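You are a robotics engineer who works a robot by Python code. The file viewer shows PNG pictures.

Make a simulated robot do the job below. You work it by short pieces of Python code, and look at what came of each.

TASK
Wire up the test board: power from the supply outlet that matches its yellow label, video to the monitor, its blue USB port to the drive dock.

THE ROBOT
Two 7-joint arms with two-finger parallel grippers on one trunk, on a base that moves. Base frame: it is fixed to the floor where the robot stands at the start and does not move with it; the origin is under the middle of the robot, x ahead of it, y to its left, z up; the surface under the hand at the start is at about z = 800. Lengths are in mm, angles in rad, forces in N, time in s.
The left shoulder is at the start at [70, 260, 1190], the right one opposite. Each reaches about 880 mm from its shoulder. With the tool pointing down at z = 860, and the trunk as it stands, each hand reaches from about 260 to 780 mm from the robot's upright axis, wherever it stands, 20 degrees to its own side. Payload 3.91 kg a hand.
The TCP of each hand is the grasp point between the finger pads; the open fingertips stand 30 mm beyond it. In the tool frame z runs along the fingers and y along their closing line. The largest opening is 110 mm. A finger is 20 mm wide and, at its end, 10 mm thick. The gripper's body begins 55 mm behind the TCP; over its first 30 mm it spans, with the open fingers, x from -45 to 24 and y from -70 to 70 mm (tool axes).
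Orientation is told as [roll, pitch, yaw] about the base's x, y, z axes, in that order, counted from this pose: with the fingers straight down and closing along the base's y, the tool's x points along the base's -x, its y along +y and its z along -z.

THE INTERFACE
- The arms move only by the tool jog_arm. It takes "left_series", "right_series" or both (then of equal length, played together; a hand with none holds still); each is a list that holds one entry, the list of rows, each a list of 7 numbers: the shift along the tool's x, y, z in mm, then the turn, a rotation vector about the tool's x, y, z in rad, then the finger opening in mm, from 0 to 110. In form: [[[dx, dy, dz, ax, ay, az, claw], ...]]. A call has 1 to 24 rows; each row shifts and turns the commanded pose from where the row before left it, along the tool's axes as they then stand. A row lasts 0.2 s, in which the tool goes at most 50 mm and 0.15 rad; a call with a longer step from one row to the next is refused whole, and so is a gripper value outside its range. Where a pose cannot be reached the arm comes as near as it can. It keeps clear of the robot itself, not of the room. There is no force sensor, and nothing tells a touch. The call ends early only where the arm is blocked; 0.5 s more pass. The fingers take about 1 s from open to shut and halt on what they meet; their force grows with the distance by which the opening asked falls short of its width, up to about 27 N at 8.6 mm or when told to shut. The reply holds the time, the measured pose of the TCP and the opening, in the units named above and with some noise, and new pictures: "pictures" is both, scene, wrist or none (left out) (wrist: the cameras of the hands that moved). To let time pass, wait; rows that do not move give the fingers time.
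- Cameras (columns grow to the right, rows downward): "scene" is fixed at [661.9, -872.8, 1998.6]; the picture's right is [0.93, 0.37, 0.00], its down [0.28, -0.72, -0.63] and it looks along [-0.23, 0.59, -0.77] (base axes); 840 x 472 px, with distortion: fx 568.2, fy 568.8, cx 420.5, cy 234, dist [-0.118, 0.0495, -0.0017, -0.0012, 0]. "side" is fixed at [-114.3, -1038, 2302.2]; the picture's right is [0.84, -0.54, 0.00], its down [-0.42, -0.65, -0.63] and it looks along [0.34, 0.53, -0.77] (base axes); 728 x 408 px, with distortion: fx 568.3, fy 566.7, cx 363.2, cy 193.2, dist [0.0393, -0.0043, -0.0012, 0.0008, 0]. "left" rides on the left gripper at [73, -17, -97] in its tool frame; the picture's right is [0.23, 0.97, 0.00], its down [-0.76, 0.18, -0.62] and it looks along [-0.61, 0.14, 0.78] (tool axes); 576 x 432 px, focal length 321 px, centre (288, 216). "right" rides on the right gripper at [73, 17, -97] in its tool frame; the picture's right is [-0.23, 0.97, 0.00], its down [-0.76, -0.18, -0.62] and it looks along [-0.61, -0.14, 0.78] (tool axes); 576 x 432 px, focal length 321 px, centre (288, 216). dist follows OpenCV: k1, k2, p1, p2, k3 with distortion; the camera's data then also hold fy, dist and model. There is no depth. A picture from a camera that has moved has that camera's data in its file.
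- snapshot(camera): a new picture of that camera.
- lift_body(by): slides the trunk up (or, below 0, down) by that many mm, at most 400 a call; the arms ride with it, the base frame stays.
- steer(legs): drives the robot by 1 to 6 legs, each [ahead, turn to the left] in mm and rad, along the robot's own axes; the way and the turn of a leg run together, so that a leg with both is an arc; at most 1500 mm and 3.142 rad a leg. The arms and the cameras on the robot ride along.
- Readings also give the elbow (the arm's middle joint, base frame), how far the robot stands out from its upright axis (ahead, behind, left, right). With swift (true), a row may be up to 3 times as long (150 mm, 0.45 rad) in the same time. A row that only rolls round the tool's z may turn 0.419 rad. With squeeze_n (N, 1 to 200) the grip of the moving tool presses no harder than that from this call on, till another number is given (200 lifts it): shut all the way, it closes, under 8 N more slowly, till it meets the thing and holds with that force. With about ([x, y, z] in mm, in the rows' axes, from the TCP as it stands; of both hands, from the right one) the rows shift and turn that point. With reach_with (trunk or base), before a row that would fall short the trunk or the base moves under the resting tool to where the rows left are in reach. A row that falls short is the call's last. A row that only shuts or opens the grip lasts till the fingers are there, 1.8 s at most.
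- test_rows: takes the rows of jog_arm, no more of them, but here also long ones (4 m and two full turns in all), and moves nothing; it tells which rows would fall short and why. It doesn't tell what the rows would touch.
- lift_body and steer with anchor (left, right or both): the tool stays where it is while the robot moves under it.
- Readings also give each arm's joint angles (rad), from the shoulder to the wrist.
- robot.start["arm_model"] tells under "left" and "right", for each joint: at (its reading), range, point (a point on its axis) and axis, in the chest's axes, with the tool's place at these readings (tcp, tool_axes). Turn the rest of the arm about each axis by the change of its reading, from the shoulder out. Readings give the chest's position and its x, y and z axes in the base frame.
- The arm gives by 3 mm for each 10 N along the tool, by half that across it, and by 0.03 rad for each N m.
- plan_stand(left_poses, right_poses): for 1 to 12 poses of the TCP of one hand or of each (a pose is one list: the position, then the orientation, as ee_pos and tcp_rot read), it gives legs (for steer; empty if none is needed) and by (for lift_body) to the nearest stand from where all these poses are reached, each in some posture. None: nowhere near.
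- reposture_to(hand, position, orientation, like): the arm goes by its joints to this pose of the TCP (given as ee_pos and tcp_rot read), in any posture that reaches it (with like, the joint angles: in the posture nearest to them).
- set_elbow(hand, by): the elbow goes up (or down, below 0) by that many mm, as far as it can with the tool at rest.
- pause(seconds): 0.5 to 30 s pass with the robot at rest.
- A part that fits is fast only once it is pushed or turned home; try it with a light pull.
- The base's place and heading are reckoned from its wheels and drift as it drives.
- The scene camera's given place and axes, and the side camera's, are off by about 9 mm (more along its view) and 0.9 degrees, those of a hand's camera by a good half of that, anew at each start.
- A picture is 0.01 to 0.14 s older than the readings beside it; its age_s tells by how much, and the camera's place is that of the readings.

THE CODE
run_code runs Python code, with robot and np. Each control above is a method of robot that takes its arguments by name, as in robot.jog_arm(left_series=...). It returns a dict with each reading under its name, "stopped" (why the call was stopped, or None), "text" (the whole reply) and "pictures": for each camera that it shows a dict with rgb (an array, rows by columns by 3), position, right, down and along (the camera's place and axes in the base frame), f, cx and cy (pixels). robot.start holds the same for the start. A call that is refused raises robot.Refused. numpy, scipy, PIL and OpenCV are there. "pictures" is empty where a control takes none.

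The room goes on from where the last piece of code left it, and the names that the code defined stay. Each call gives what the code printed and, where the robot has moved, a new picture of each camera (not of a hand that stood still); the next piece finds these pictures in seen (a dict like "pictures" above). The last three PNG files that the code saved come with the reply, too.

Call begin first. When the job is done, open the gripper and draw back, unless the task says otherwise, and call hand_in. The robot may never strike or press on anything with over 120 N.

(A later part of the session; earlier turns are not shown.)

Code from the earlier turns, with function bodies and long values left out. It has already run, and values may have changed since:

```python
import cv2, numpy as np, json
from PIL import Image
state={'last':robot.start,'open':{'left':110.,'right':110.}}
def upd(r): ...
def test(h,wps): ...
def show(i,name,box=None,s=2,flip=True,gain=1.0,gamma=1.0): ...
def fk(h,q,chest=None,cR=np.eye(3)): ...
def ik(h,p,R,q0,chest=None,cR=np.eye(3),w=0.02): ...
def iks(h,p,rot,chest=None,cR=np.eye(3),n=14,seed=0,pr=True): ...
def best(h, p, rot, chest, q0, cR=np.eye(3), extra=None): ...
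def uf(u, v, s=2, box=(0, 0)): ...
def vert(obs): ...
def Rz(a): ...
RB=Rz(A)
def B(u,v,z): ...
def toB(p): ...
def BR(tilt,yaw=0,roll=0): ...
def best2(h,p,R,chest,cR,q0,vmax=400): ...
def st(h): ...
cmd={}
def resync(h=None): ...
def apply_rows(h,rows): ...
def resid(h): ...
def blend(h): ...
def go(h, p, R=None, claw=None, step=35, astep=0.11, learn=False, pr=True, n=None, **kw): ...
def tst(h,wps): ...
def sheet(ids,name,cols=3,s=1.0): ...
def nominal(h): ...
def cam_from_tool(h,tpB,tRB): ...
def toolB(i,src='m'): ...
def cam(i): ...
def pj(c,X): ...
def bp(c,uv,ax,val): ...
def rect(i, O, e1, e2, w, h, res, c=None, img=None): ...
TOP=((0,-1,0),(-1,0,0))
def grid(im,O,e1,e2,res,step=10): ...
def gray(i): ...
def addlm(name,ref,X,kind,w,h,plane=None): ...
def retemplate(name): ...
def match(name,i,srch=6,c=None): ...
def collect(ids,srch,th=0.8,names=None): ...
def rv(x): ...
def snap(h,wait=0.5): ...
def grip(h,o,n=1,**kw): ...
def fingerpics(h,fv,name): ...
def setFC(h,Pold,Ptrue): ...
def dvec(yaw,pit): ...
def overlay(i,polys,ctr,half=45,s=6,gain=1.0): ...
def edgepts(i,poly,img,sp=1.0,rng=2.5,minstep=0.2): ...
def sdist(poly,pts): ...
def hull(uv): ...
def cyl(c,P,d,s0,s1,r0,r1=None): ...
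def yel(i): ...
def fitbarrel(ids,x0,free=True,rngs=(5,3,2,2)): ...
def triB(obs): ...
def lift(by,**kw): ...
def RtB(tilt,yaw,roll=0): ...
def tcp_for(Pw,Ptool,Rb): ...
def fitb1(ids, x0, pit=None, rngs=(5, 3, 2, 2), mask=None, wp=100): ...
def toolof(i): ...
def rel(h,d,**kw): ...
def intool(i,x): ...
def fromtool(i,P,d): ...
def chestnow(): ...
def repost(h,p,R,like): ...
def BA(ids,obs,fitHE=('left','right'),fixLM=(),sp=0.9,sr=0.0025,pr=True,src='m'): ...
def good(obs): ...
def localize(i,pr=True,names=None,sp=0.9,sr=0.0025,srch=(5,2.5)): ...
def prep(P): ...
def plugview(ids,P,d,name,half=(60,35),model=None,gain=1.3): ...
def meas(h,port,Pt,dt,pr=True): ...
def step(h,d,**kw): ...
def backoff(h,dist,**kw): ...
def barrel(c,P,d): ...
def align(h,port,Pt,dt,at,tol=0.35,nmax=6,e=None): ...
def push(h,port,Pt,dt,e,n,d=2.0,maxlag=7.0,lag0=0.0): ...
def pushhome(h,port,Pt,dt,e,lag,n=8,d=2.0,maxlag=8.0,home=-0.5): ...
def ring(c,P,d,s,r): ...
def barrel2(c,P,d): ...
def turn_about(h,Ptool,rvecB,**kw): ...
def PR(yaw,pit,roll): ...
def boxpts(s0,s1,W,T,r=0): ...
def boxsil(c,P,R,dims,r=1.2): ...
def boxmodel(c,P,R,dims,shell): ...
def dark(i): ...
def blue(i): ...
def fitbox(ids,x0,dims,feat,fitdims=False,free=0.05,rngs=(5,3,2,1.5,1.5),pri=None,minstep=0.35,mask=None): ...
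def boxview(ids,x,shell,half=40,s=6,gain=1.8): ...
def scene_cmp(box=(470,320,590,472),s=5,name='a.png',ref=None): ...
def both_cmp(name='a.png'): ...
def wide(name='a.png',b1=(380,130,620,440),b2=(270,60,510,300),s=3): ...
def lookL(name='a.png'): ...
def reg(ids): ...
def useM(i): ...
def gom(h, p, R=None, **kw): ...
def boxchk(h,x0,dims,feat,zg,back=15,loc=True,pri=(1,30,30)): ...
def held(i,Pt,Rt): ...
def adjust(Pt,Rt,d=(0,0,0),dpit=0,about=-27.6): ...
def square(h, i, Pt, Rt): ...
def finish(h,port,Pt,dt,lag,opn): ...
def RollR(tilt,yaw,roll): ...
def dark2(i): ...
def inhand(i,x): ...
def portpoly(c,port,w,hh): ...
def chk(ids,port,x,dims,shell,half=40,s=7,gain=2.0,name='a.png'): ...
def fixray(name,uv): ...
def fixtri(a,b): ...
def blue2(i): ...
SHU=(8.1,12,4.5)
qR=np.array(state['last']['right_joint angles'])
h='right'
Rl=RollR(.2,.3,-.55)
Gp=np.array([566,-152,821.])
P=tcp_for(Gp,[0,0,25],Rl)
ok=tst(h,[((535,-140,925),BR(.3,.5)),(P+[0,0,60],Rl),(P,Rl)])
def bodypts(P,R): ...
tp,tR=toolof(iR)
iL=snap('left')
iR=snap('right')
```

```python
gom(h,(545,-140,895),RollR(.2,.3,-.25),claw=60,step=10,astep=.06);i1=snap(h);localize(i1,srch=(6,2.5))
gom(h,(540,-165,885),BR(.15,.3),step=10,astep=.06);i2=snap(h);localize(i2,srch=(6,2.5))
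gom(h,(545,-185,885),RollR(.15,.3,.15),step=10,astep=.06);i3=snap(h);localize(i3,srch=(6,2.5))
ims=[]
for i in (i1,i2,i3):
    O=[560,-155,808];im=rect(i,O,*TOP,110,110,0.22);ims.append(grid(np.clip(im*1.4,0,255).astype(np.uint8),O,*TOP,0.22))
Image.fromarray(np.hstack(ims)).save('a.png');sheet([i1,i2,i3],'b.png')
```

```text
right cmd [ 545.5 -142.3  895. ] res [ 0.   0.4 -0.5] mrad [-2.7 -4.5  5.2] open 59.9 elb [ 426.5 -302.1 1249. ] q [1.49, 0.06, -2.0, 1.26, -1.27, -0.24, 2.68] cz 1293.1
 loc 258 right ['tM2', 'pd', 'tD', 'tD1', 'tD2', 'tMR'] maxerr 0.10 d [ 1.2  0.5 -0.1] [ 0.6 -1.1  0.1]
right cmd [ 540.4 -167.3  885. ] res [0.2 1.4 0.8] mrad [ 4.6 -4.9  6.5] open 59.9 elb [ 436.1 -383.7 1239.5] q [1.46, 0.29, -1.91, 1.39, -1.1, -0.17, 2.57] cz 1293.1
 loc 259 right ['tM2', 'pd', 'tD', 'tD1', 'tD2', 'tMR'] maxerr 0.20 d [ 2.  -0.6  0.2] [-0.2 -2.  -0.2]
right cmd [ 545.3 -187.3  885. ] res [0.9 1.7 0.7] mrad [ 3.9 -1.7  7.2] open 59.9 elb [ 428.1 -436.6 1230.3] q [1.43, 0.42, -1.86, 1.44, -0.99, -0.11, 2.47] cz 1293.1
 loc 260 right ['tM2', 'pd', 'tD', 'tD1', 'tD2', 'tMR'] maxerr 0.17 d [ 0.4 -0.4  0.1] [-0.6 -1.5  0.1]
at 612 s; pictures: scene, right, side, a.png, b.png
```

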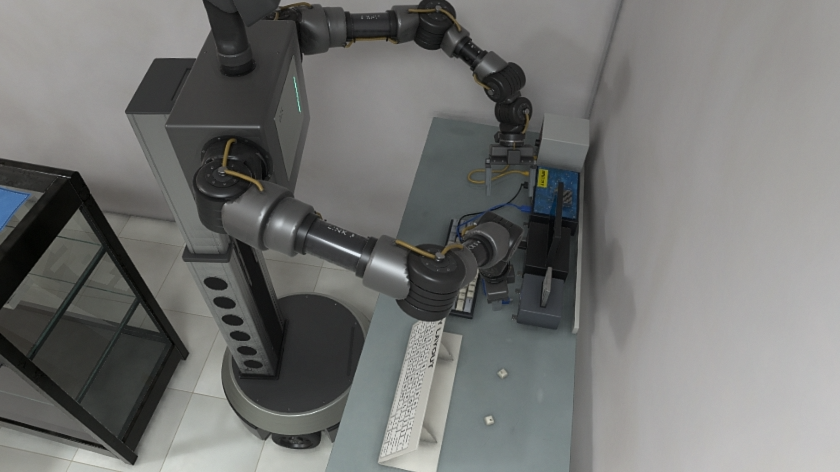

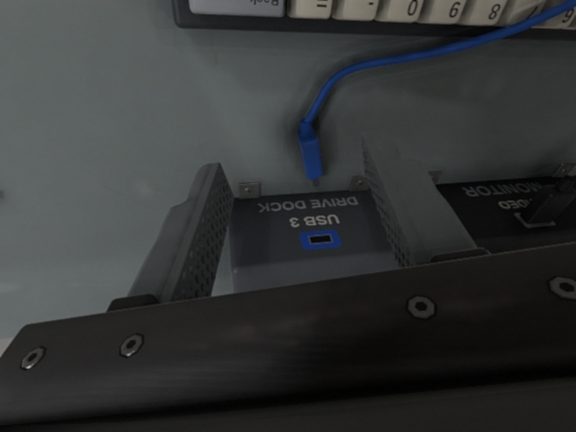

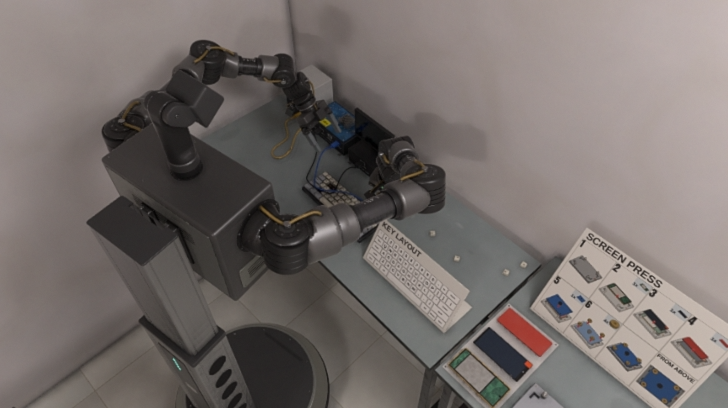

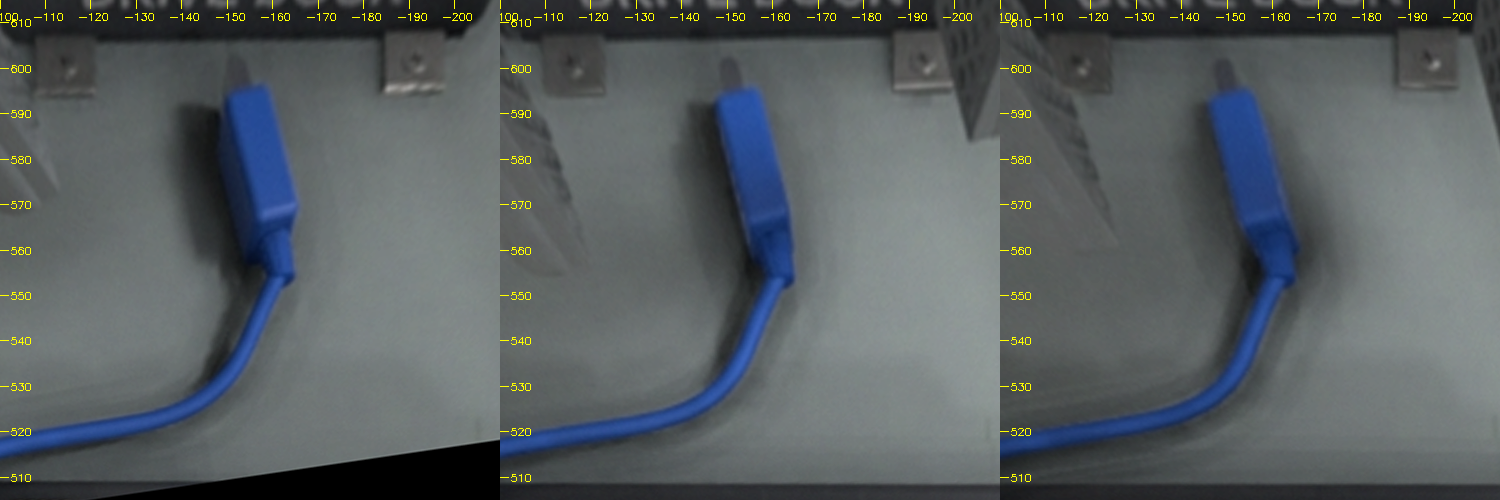

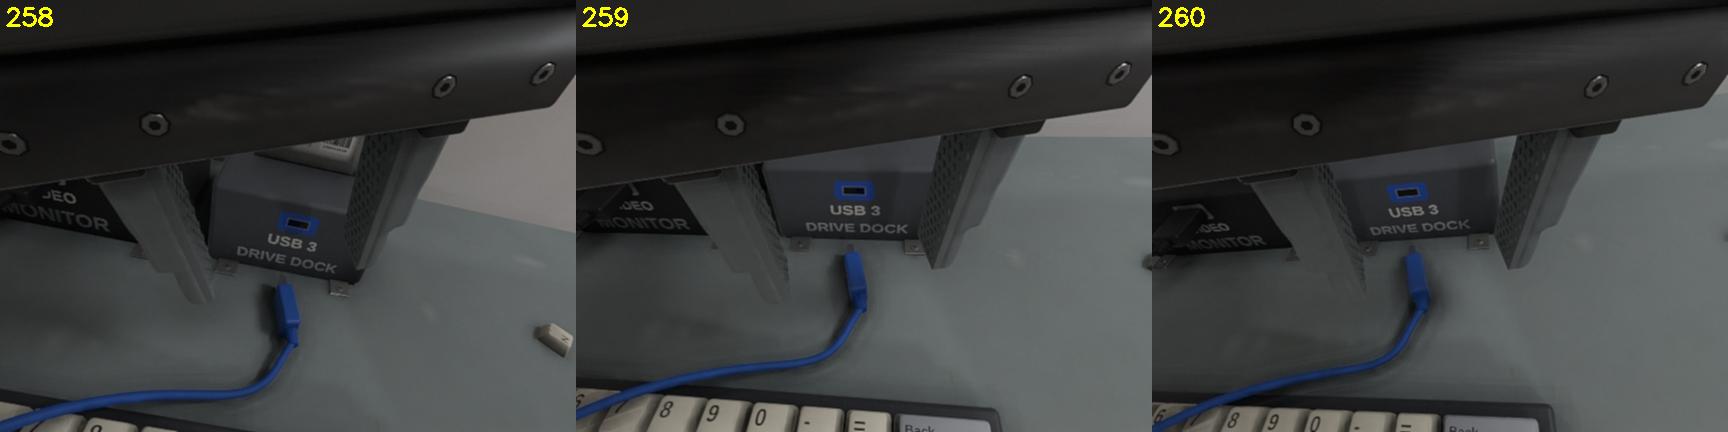

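```python
reg([i1,i2,i3])
xa,ea,na=fitbox([i1,i2,i3],[590,-152,808,.27,0,1.57],(27.2,16.4,9.3),blue,free=0.15);print(np.round(xa[:6],3).tolist(),ea,na)
ax=PR(*xa[3:6])[:,0];G=xa[:3]-14.5*ax;G[2]=808.2
Rg=BR(.1,xa[3]);zg=31
P=tcp_for(G,[0,0,zg],Rg);print(P)
gom(h,P+[0,0,40],Rg,claw=24,step=12,astep=.06)
gom(h,P+[0,0,14],Rg,step=8)
i=snap(h);localize(i);tp,tR=toolof(i);d=G-(tp+tR@[0,0,zg]);print(d)
rel(h,d,step=5)
i=snap(h);localize(i);tp,tR=toolof(i);d=G-(tp+tR@[0,0,zg]);print(d)
show(i,'a.png',box=(130,140,480,420),s=3,gain=1.4)
```

```text
WOFF yaw 0.0041 shift at hand [0.8 2.1 0. ] [4.2 3.9 4.2]
[588.111, -153.244, 808.663, 0.249, -0.002, 1.577] 0.02410353269232246 [69, 105, 96]
[ 571.1 -157.6  839. ]
right cmd [ 570.3 -159.8  879. ] res [-1.8  1.2 -0.8] mrad [6.  0.5 2.8] open 23.9 elb [ 434.4 -352.3 1229.2] q [1.44, 0.21, -1.91, 1.15, -1.12, -0.05, 2.49] cz 1293.1
right cmd [ 570.3 -159.8  853. ] res [ 1.  -1.1 -0. ] mrad [6.  0.5 2.8] open 23.9 elb [ 432.3 -348.4 1214.4] q [1.39, 0.19, -1.92, 1.08, -1.08, -0.06, 2.45] cz 1293.1
 loc 261 right ['tMR'] maxerr 0.01 d [0.3 0.2 0.5] [ 0.5 -0.2 -0.2]
[ -1.2   0.5 -14.8]
right cmd [ 569.1 -159.4  838.2] res [ 0.8  1.4 -0.3] mrad [6.  0.5 2.8] open 23.9 elb [ 423.4 -342.4 1203.5] q [1.36, 0.17, -1.93, 1.04, -1.06, -0.06, 2.43] cz 1293.1
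 loc 262 right ['tMR'] maxerr 0.00 d [ 0.2 -0.3 -0.2] [-0.2  0.  -0.3]
[ 0.3 -1.7  1.3]
at 617 s; pictures: scene, right, side, a.png
```

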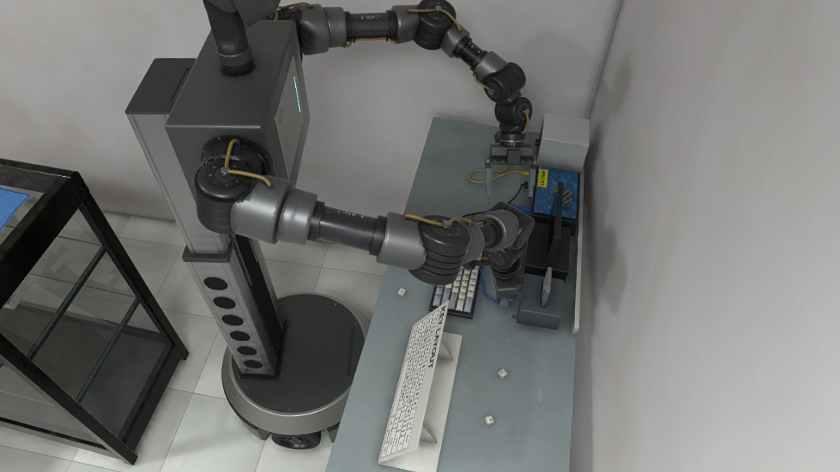

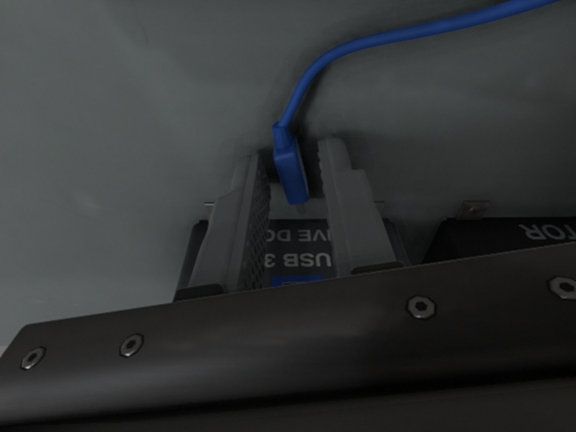

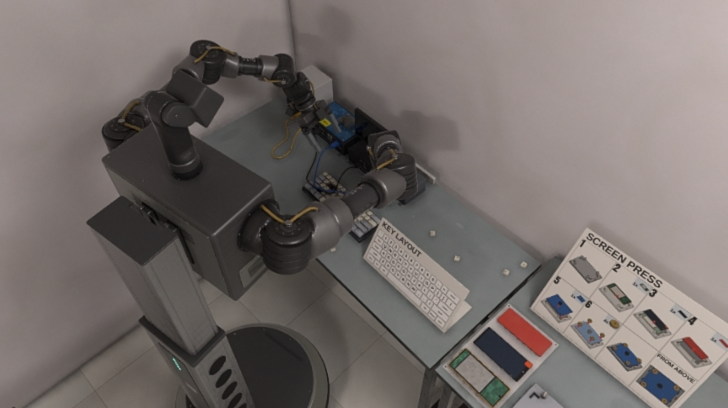

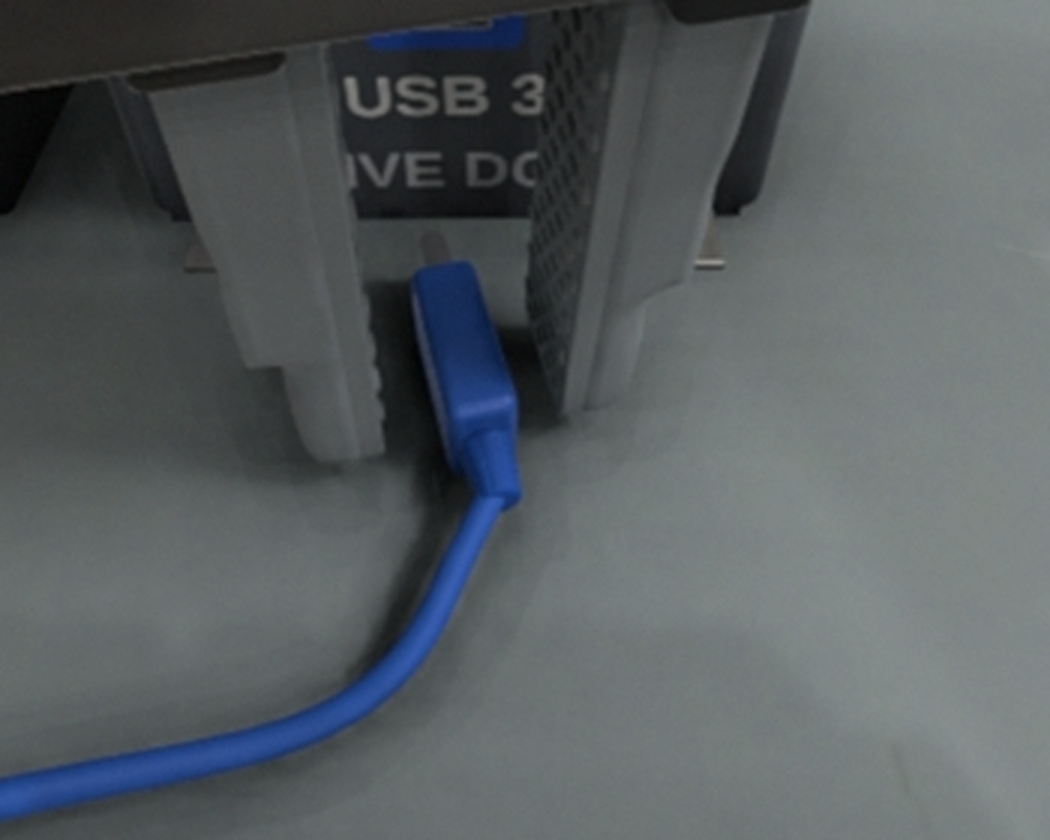

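```python
rel(h,[0,-1,0.5],step=3)
grip(h,12);grip(h,0)
zg=30
rel(h,[-4,0,30],step=6)
Rr=RollR(.1,-0.05,.85);Gp=np.array([562,-90,813.5]);P=tcp_for(Gp,[0,0,zg],Rr);print(P);print(bodypts(P,Rr))
R1=BR(.1,.1);P1=tcp_for(Gp+[0,0,30],[0,0,zg],R1);R2=RollR(.1,0,.45);P2=tcp_for(Gp+[0,0,30],[0,0,zg],R2)
ok=tst(h,[(P1,R1),(P2,R2),(P+[0,0,25],Rr),(P,Rr)])
if ok:
    gom(h,P1,R1,step=8,astep=.05);gom(h,P2,R2,step=8,astep=.05);gom(h,P+[0,0,22],Rr,step=8,astep=.05)
    iL=snap('left');show(iL,'a.png',box=(200,150,480,400),s=4,gain=1.3)
```

```text
right cmd [ 569.1 -160.4  838.7] res [0.6 3.1 0.3] mrad [6.  0.5 2.8] open 23.9 elb [ 427.8 -342.3 1204.4] q [1.36, 0.17, -1.93, 1.05, -1.06, -0.06, 2.43] cz 1293.1
right opening 12.0
right opening 8.9
right cmd [ 565.1 -160.4  868.7] res [0.8 1.3 0.4] mrad [-2.4 -2.7  0.8] open 8.9 elb [ 429.5 -353.7 1221.5] q [1.41, 0.2, -1.89, 1.13, -1.13, -0.08, 2.48] cz 1293.1
[ 557.9 -112.2  833.2]
[[ 592.6 -204.8  819.7]
 [ 588.5 -227.   839.4]
 [ 597.2 -112.5  924.9]
 [ 593.1 -134.8  944.6]
 [ 524.3 -196.2  815.1]
 [ 520.2 -218.4  834.8]
 [ 528.9 -103.9  920.3]
 [ 524.8 -126.2  940. ]
 [ 472.9 -163.9  904.9]]
test: every row is in reach
right cmd [558.5 -92.5 873.4] res [ 1.8 -0.2 -0.3] mrad [4.  0.4 7.5] open 8.9 elb [ 420.3 -284.3 1214.1] q [1.39, 0.02, -1.84, 0.94, -1.19, -0.07, 2.61] cz 1293.1
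right cmd [ 558.5 -105.2  870.4] res [0.8 0.4 0.3] mrad [ 7.  -0.3  9.3] open 8.9 elb [ 418.2 -412.2 1175.6] q [1.25, 0.36, -1.63, 1.26, -0.86, -0.09, 2.59] cz 1291.2
right cmd [ 557.3 -114.4  855.2] res [0.2 1.6 0.7] mrad [0.6 0.9 1.4] open 8.9 elb [ 381.9 -478.2 1119.3] q [1.04, 0.52, -1.52, 1.3, -0.48, 0.09, 2.45] cz 1293.8
at 628 s; pictures: scene, right, side, a.png
```

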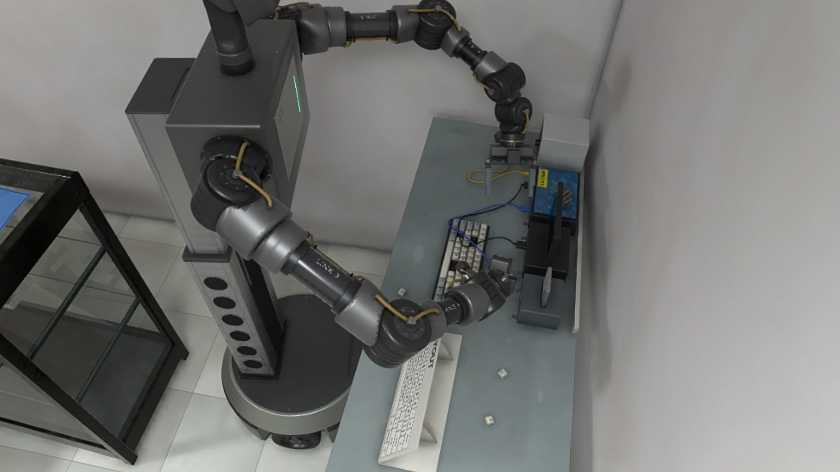

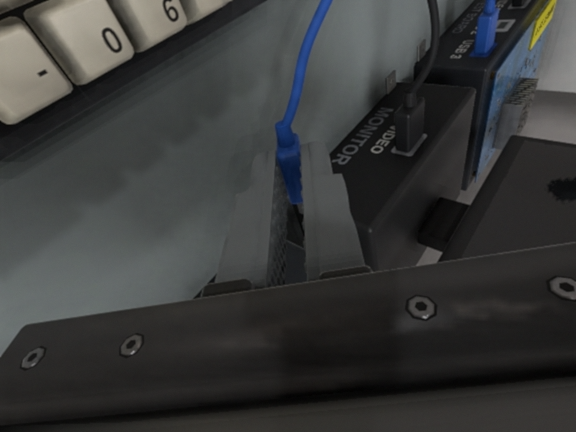

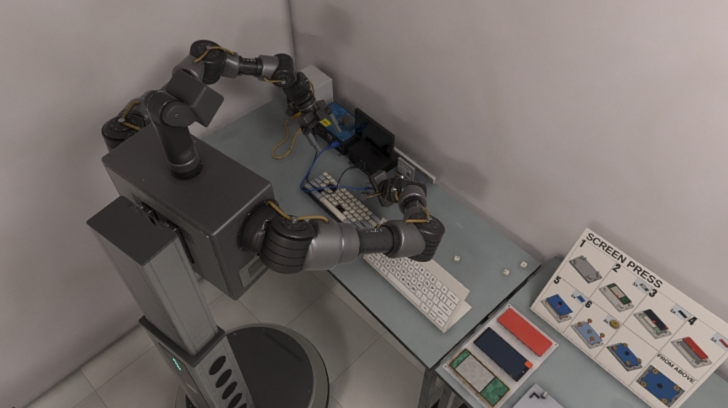

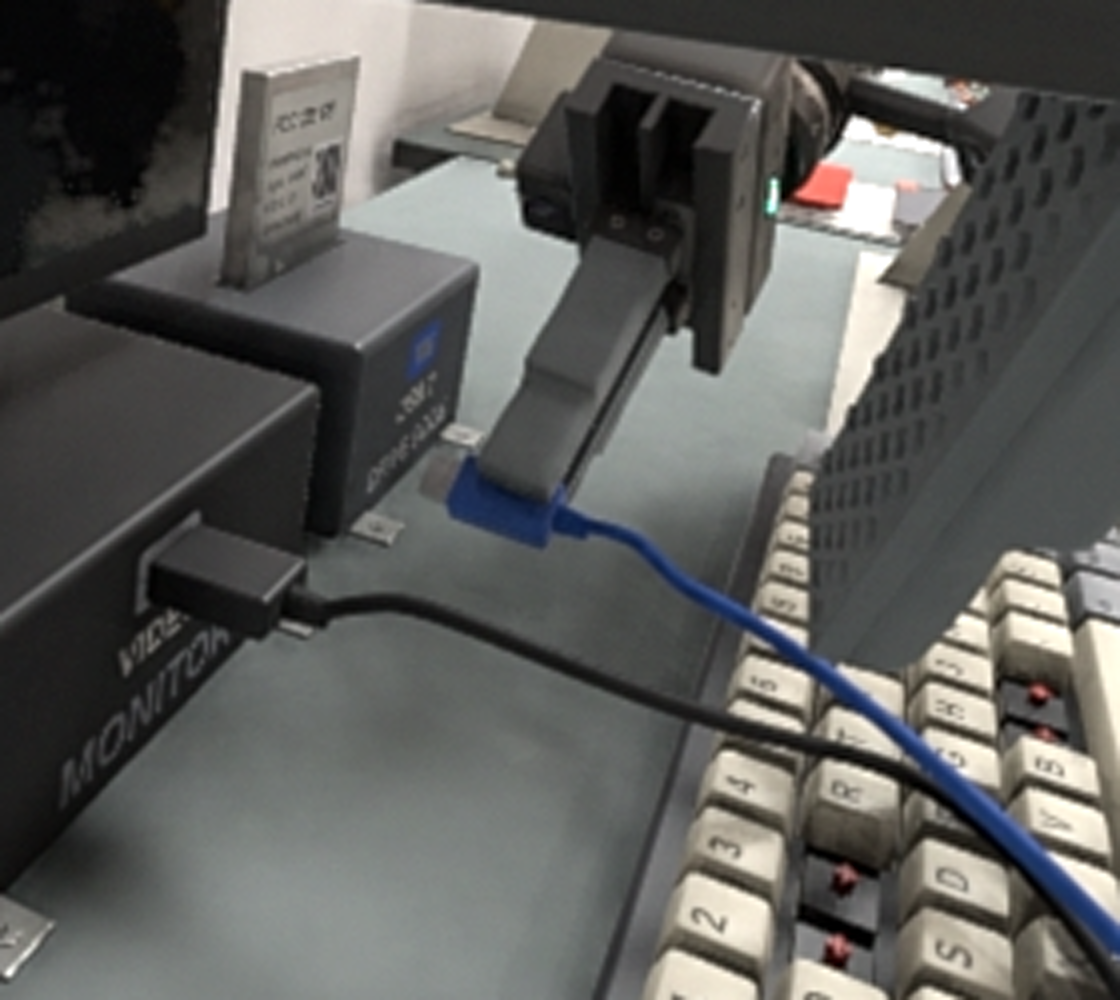

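```python
q=np.array(state['last']['right_joint angles']);pts=[toB(p) for p in fk('right',q,*chestnow())[2]];print(np.array(pts))
rel(h,[0,0,-14],step=4)
i=snap(h);localize(i);tp,tR=toolof(i);g=tp+tR@[0,0,zg];print(g)
rel(h,[0,0,813.8-g[2]],step=3)
i=snap(h);localize(i);tp,tR=toolof(i);g=tp+tR@[0,0,zg];print(g)
iL=snap('left');show(iL,'a.png',box=(240,200,440,380),s=4,gain=1.3)
grip(h,15)
iL=snap('left');show(iL,'b.png',box=(240,200,440,380),s=4,gain=1.3)
p,R=cmd[h];go(h,toB(p-R[:,2]*22),step=4)
iL=snap('left');show(iL,'c.png',box=(240,200,440,380),s=4,gain=1.3)
```

```text
[[  45.3 -305.7 1293.9]
 [  59.5 -376.7 1293.9]
 [ 153.8 -415.4 1243.9]
 [ 382.2 -477.  1120.8]
 [ 517.5 -306.5 1034.4]
 [ 533.3 -252.7  980.9]
 [ 541.  -211.9  944.8]]
right cmd [ 557.3 -114.4  841.2] res [0.9 1.9 0.3] mrad [-0.2  2.   2.3] open 8.9 elb [ 375.7 -471.  1109.8] q [1.02, 0.5, -1.53, 1.26, -0.47, 0.1, 2.43] cz 1293.8
 loc 264 right ['tM1', 'tM2', 'tMR', 'tMO'] maxerr 0.07 d [-0.1 -0.3 -0.1] [ 0.8  0.1 -0.1]
[562.7 -88.2 821.9]
right cmd [ 557.3 -114.4  833.1] res [ 0.5  3.5 -0.3] mrad [0.  4.  2.3] open 8.9 elb [ 378.5 -468.5 1109.7] q [1.01, 0.49, -1.53, 1.23, -0.46, 0.12, 2.42] cz 1293.8
 loc 265 right ['tMV', 'tM1', 'tM2', 'tMR', 'tMO'] maxerr 0.15 d [ 0.4 -1.2  0.6] [ 1.3 -0.5 -0.4]
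[562.7 -87.8 813.7]
right opening 14.9
right cmd [ 554.2 -130.7  847.6] res [-0.4  1.  -0.2] mrad [2.6 0.6 0.5] open 14.9 elb [ 373.4 -491.4 1117.7] q [1.01, 0.55, -1.51, 1.31, -0.48, 0.1, 2.43] cz 1293.8
at 635 s; pictures: scene, right, side, a.png, b.png, c.png
```

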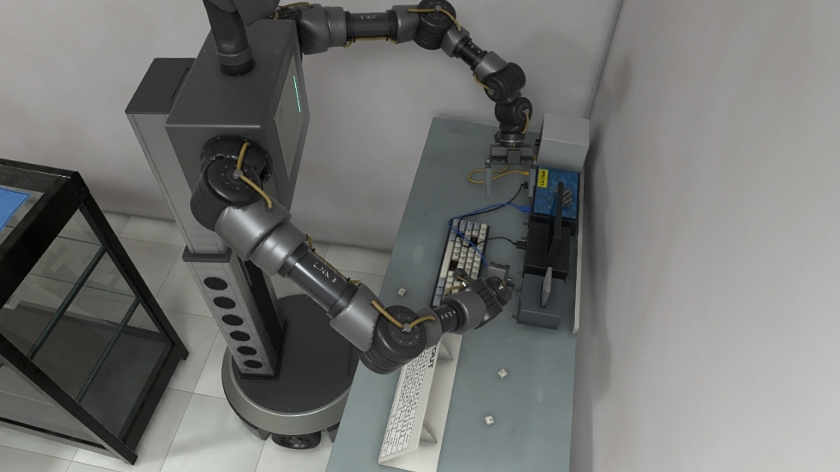

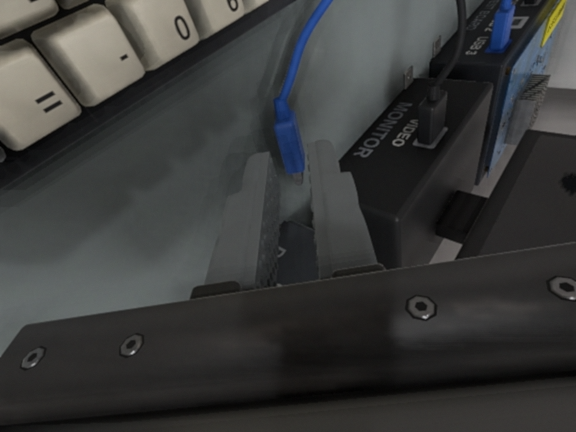

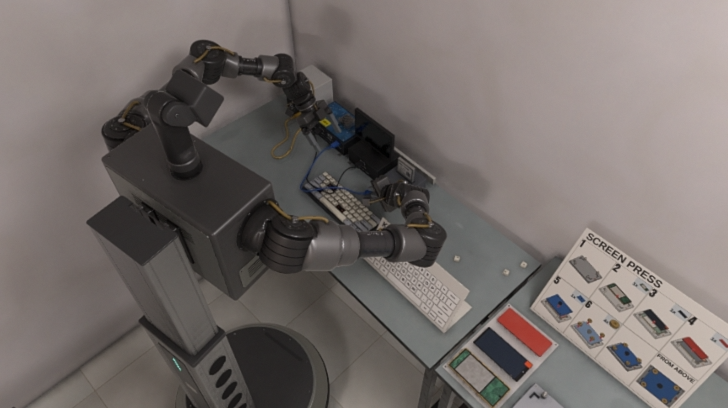

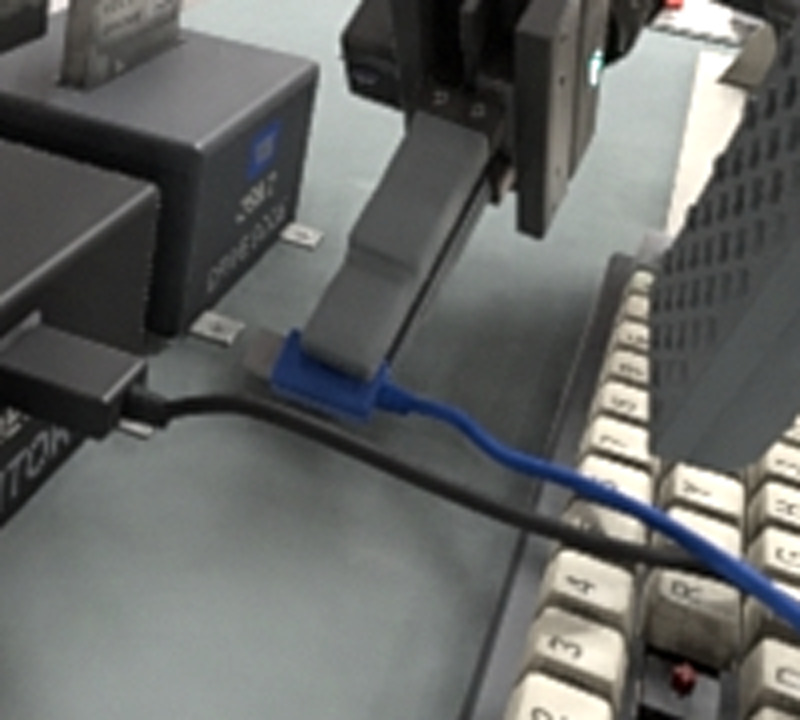

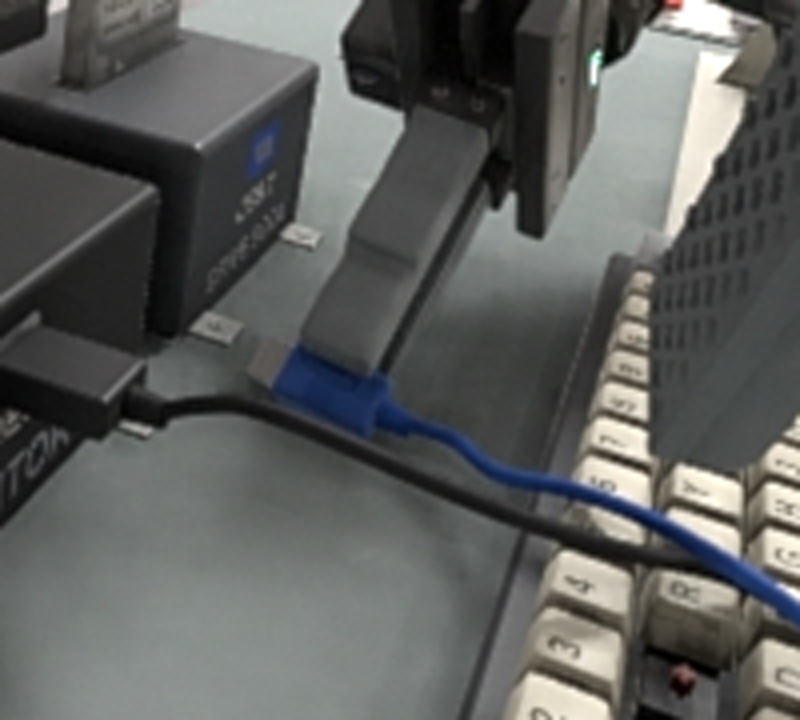

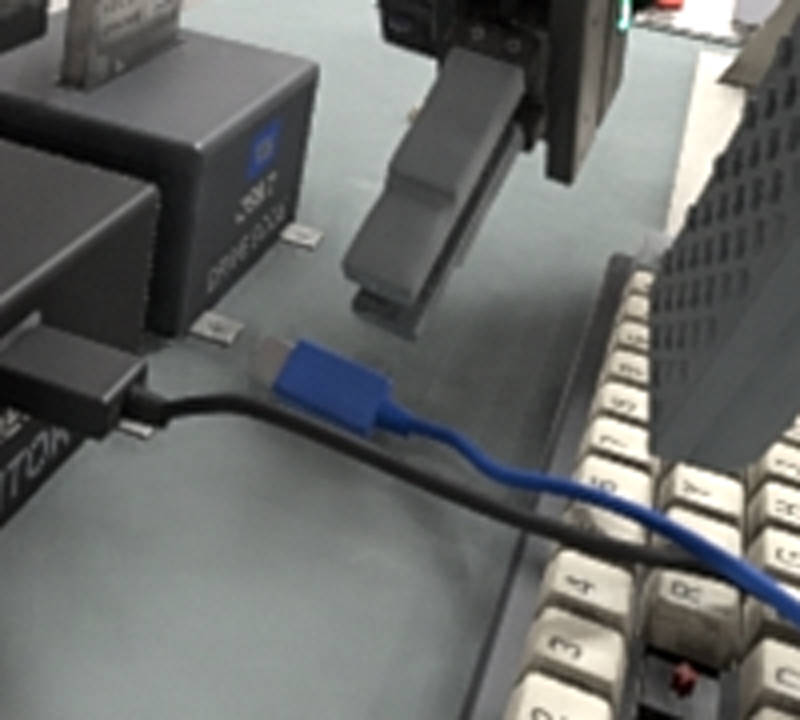

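```python
i0=snap(h);localize(i0)
gom(h,(550,-125,880),RollR(.12,0,.45),claw=60,step=8,astep=.06);i1=snap(h);localize(i1,srch=(6,2.5))
gom(h,(545,-100,880),RollR(.15,0,0.05),step=8,astep=.06);i2=snap(h);localize(i2,srch=(6,2.5))
ims=[]
for i in (i0,i1,i2):
    O=[560,-85,807];im=rect(i,O,*TOP,110,110,0.22);ims.append(grid(np.clip(im*1.6,0,255).astype(np.uint8),O,*TOP,0.22))
Image.fromarray(np.hstack(ims)).save('a.png')
best=None
for rl in (-.3,-.6,-.9):
    x,e_,n=fitbox([i0,i1,i2],[577,-87,808,-.1,0,rl],(27.2,16.4,9.3),blue2,free=0.15);print(np.round(x[:6],3).tolist(),e_,n)
    if best is None or e_<best[0]: best=(e_,x)
xa=best[1]
Image.fromarray(boxview([i0,i1,i2],xa,SHU,half=42,s=6,gain=1.8)).save('b.png')
```

```text
loc 269 right ['tM1', 'tM2', 'tMR', 'tMO'] maxerr 0.06 d [ 0.2 -0.1  0.4] [ 1.1 -0.2 -0.3]
right cmd [ 549.4 -127.2  880. ] res [ 1.6  0.2 -0.2] mrad [6.2 1.7 6.2] open 60.0 elb [ 416.3 -442.9 1181.6] q [1.25, 0.44, -1.63, 1.38, -0.86, -0.13, 2.62] cz 1292.1
no landmarks
right cmd [ 544.5 -102.1  880. ] res [ 1.3  1.2 -2.4] mrad [-0.6 -3.2  0.6] open 60.0 elb [ 424.5 -322.4 1210.2] q [1.37, 0.13, -1.76, 1.16, -1.19, -0.22, 2.8] cz 1291.9
 loc 271 right ['tD1'] maxerr 0.01 d [-0.4  0.5 -0.6] [0.4 0.5 0.2]
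[576.804, -88.396, 811.003, -0.117, 0.067, -0.644] 0.030195820682891394 [144, 136, 141]
[576.666, -88.47, 811.217, -0.116, 0.066, -0.656] 0.029757826196942005 [144, 135, 141]
[576.6, -88.511, 811.314, -0.116, 0.067, -0.66] 0.031066507789262232 [144, 135, 142]
at 640 s; pictures: scene, right, side, a.png, b.png
```

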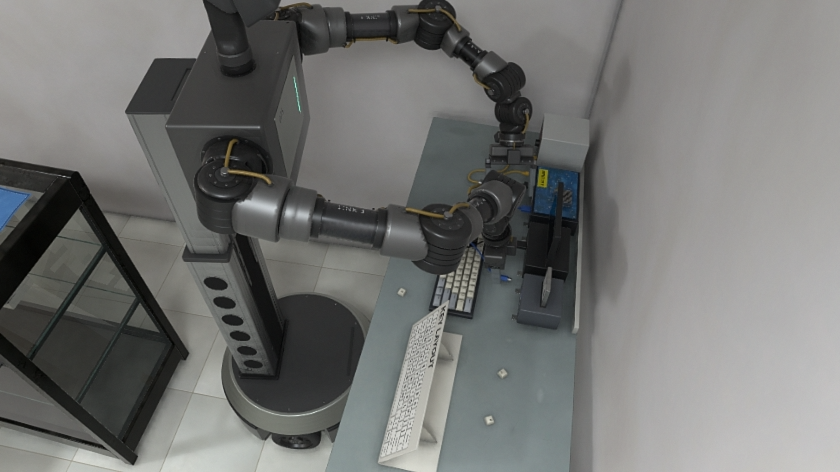

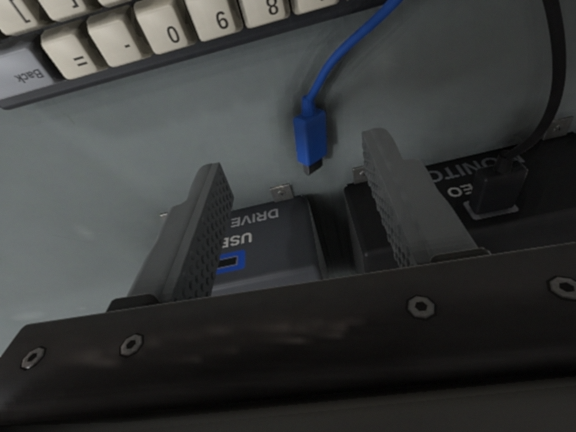

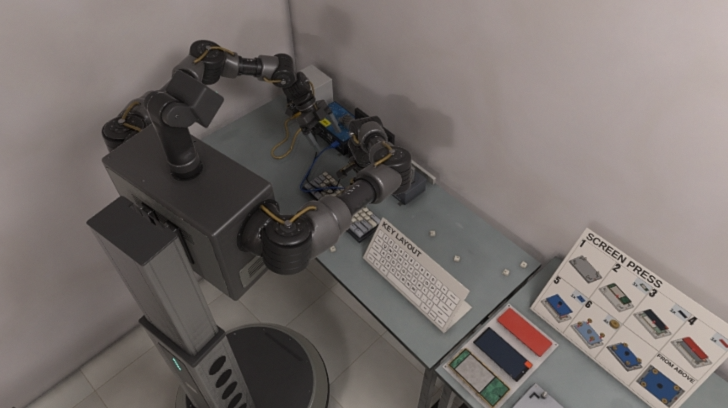

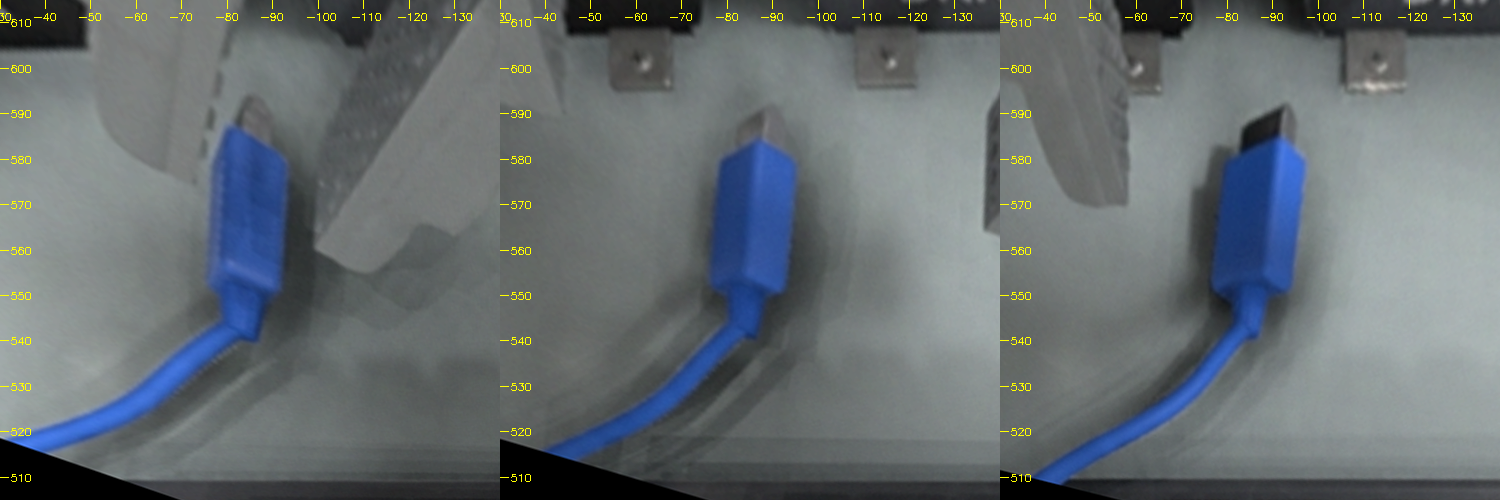

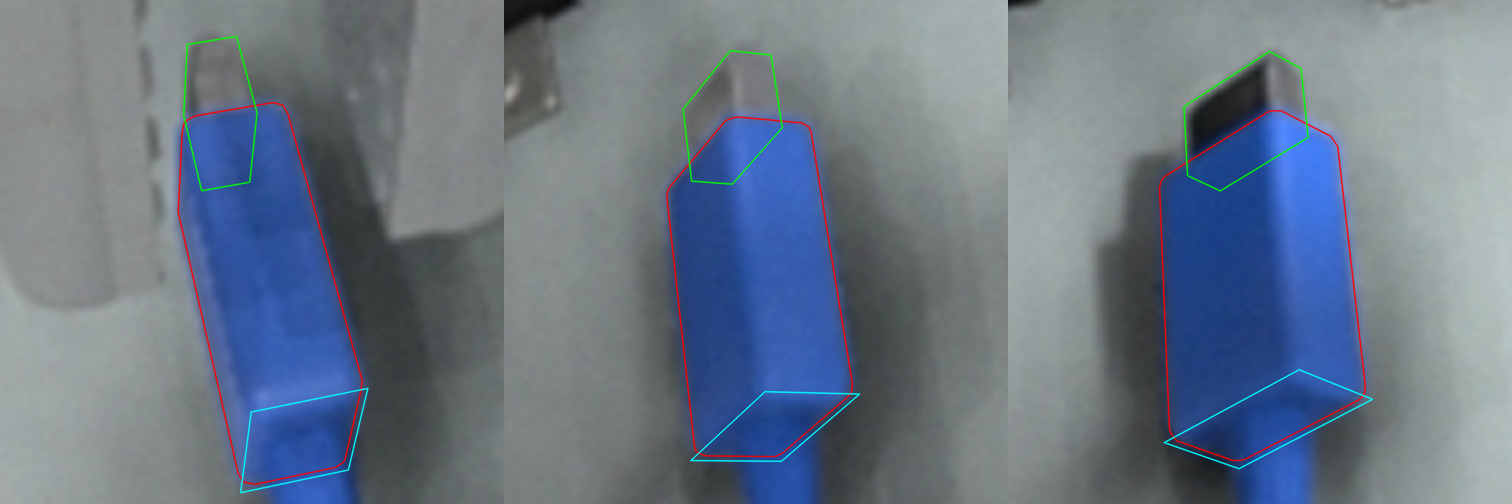

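```python
Rp=PR(*xa[3:6]);C=xa[:3]-13.5*Rp[:,0];top=C-8*Rp[:,1]+4.5*Rp[:,2];bot=C+8*Rp[:,1]-4.5*Rp[:,2];print(C,top,bot)
Rg=BR(.04,.1)
T=lambda p:tcp_for(p,[0,0,30],Rg)
print(tst(h,[(T(top+[0,0,15]),Rg),(T(top+[0,-9,-9]),Rg)]))
gom(h,T(top+[0,0,22]),Rg,claw=0,step=10);grip(h,0)
i=snap(h);localize(i);tp,tR=toolof(i);g=tp+tR@[0,0,30];print(g)
rel(h,top+[0,-0.5,1.0]-g,step=5)
iL=snap('left');show(iL,'a.png',box=(240,200,440,380),s=4,gain=1.3)
i=snap(h);localize(i);tp,tR=toolof(i);g=tp+tR@[0,0,30];print(g)
rel(h,[0,-2,-3.5],step=1.5);rel(h,[0,-3,-2.5],step=1.5);rel(h,[0,-3,809.3-g[2]+6],step=1.5)
i=snap(h);localize(i);tp,tR=toolof(i);g=tp+tR@[0,0,30];print(g)
iL=snap('left');show(iL,'b.png',box=(240,200,440,380),s=4,gain=1.3)
show(i,'c.png',box=(180,180,400,400),s=4,gain=1.5)
```

```text
[563.3 -86.9 810.3] [562.3 -90.4 818.7] [564.3 -83.4 801.9]
test: every row is in reach
True
right cmd [560.6 -92.7 870.7] res [ 0.7  2.5 -0.5] mrad [ 4.2 -1.6  4.3] open 0.0 elb [ 413.  -267.1 1208.8] q [1.38, -0.02, -1.83, 0.81, -1.22, -0.0, 2.53] cz 1292.0
right opening 0.0
 loc 272 right ['tM2', 'pd', 'tD', 'tD2', 'tMR'] maxerr 0.11 d [-0.3  0.3  0.1] [-0.4 -1.   2.9]
[562.3 -89.4 841. ]
right cmd [560.7 -94.2 849.5] res [ 1.9  2.2 -1.3] mrad [ 6.4 -3.4  1.4] open 0.0 elb [ 406.3 -263.9 1198.9] q [1.34, -0.04, -1.85, 0.74, -1.19, 0.01, 2.49] cz 1290.5
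 loc 274 right ['tM2', 'tD', 'tD2', 'tMR'] maxerr 0.07 d [-1.1 -0.3  1. ] [-1.8 -0.4  1.8]
[563.2 -90.3 819.2]
right cmd [560.7 -96.2 846. ] res [1.5 2.1 0.8] mrad [ 6.4 -3.4  1.4] open 0.0 elb [ 407.5 -264.2 1194.1] q [1.33, -0.04, -1.85, 0.74, -1.18, 0.0, 2.49] cz 1290.4
right cmd [560.7 -99.2 843.5] res [ 0.5  1.9 -0.5] mrad [ 6.4 -3.4  1.4] open 0.0 elb [ 405.4 -265.1 1192.2] q [1.33, -0.03, -1.85, 0.74, -1.18, -0.0, 2.48] cz 1290.4
right cmd [ 560.7 -102.2  839.6] res [2.6 2.  1.2] mrad [ 6.4 -3.4  1.4] open 0.0 elb [ 405.6 -267.8 1192. ] q [1.32, -0.03, -1.85, 0.74, -1.17, -0.0, 2.48] cz 1290.5
 loc 275 right ['tM2', 'tD', 'tD2', 'tMR'] maxerr 0.06 d [-1.3  0.3 -0.6] [-1.8  0.3  2.1]
[563.8 -97.7 810.3]
at 649 s; pictures: scene, right, side, a.png, b.png, c.png
```

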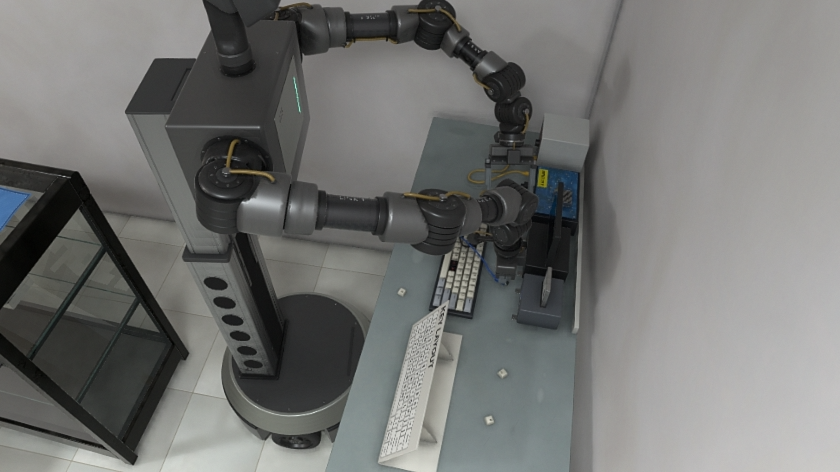

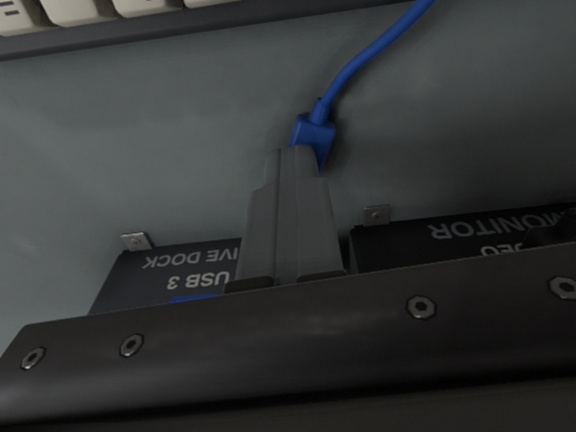

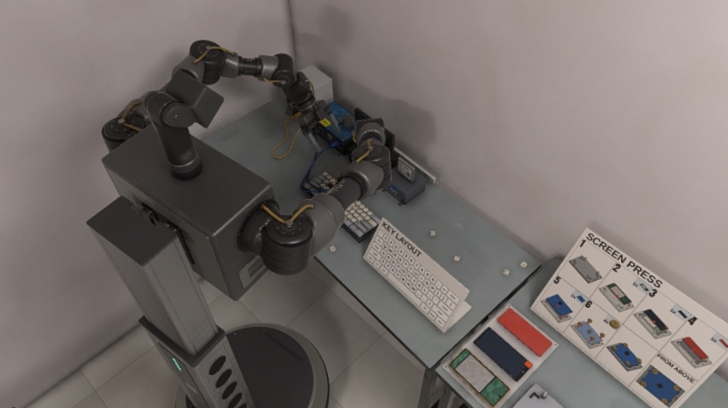

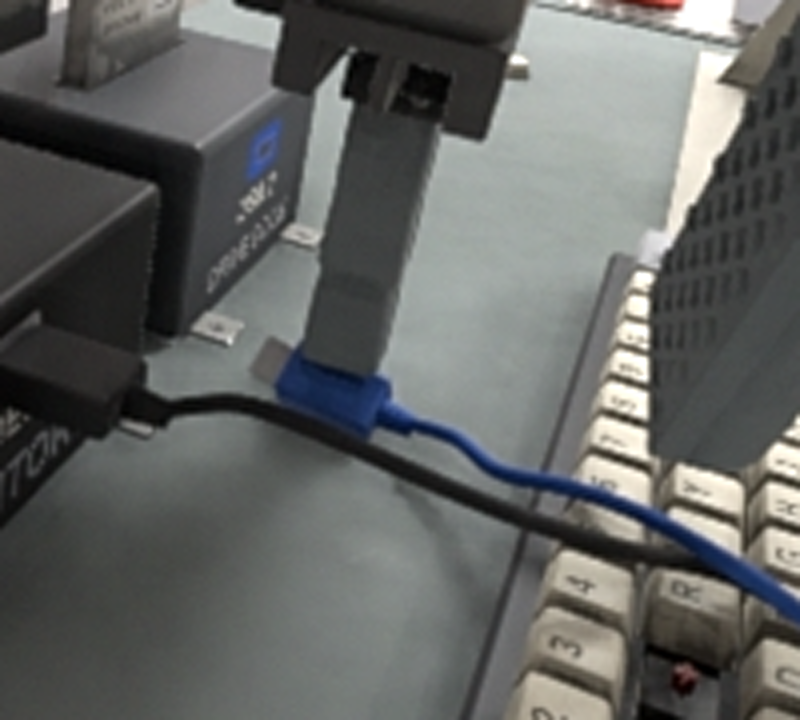

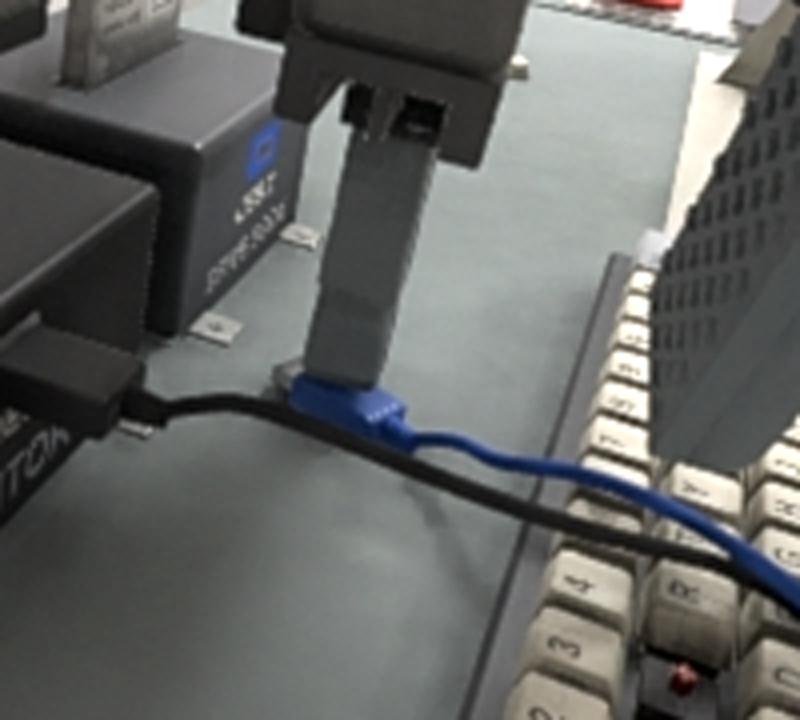

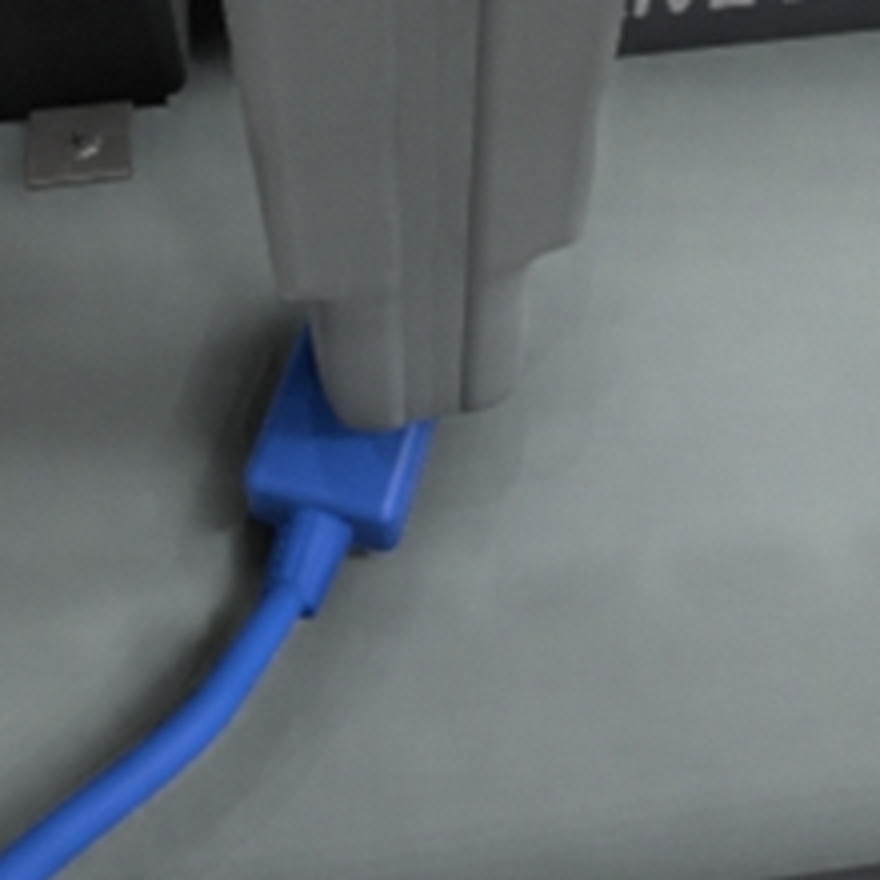

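```python
upd(robot.pause(seconds=1.5))
rel(h,[0,0,8],step=1);rel(h,[-10,0,32],step=8,claw=60)
i0=snap(h);localize(i0)
gom(h,(548,-125,880),RollR(.12,0,.3),step=8,astep=.06);i1=snap(h);localize(i1,srch=(6,2.5))
iL=snap('left');localize(iL,srch=(6,2.5));show(iL,'c.png',box=(240,200,440,380),s=4,gain=1.3)
ims=[]
for i in (i0,i1):
    O=[560,-85,805];im=rect(i,O,*TOP,110,110,0.22);ims.append(grid(np.clip(im*1.6,0,255).astype(np.uint8),O,*TOP,0.22))
Image.fromarray(np.hstack(ims)).save('a.png')
```

```text
right cmd [ 560.7 -102.2  847.6] res [0.8 1.8 0.4] mrad [ 6.4 -3.4  1.4] open 0.0 elb [ 410.2 -274.2 1195.8] q [1.33, -0.02, -1.84, 0.77, -1.19, -0.01, 2.49] cz 1290.4
right cmd [ 550.7 -102.2  879.6] res [1.7 0.6 0.4] mrad [ 7.6 -6.3  4.4] open 59.5 elb [ 421.2 -297.6 1212.6] q [1.39, 0.05, -1.77, 0.96, -1.27, -0.07, 2.6] cz 1286.3
no landmarks
right cmd [ 547.4 -127.1  880. ] res [1.8 1.6 0.8] mrad [3.  0.5 5.1] open 59.5 elb [ 425.2 -411.  1186.2] q [1.29, 0.36, -1.62, 1.35, -1.04, -0.2, 2.68] cz 1286.3
 loc 278 right ['pd', 'tD'] maxerr 0.10 d [-0.4 -0.4 -0.5] [-0.6  0.4 -0.3]
no landmarks
at 657 s; pictures: scene, right, side, c.png, a.png
```

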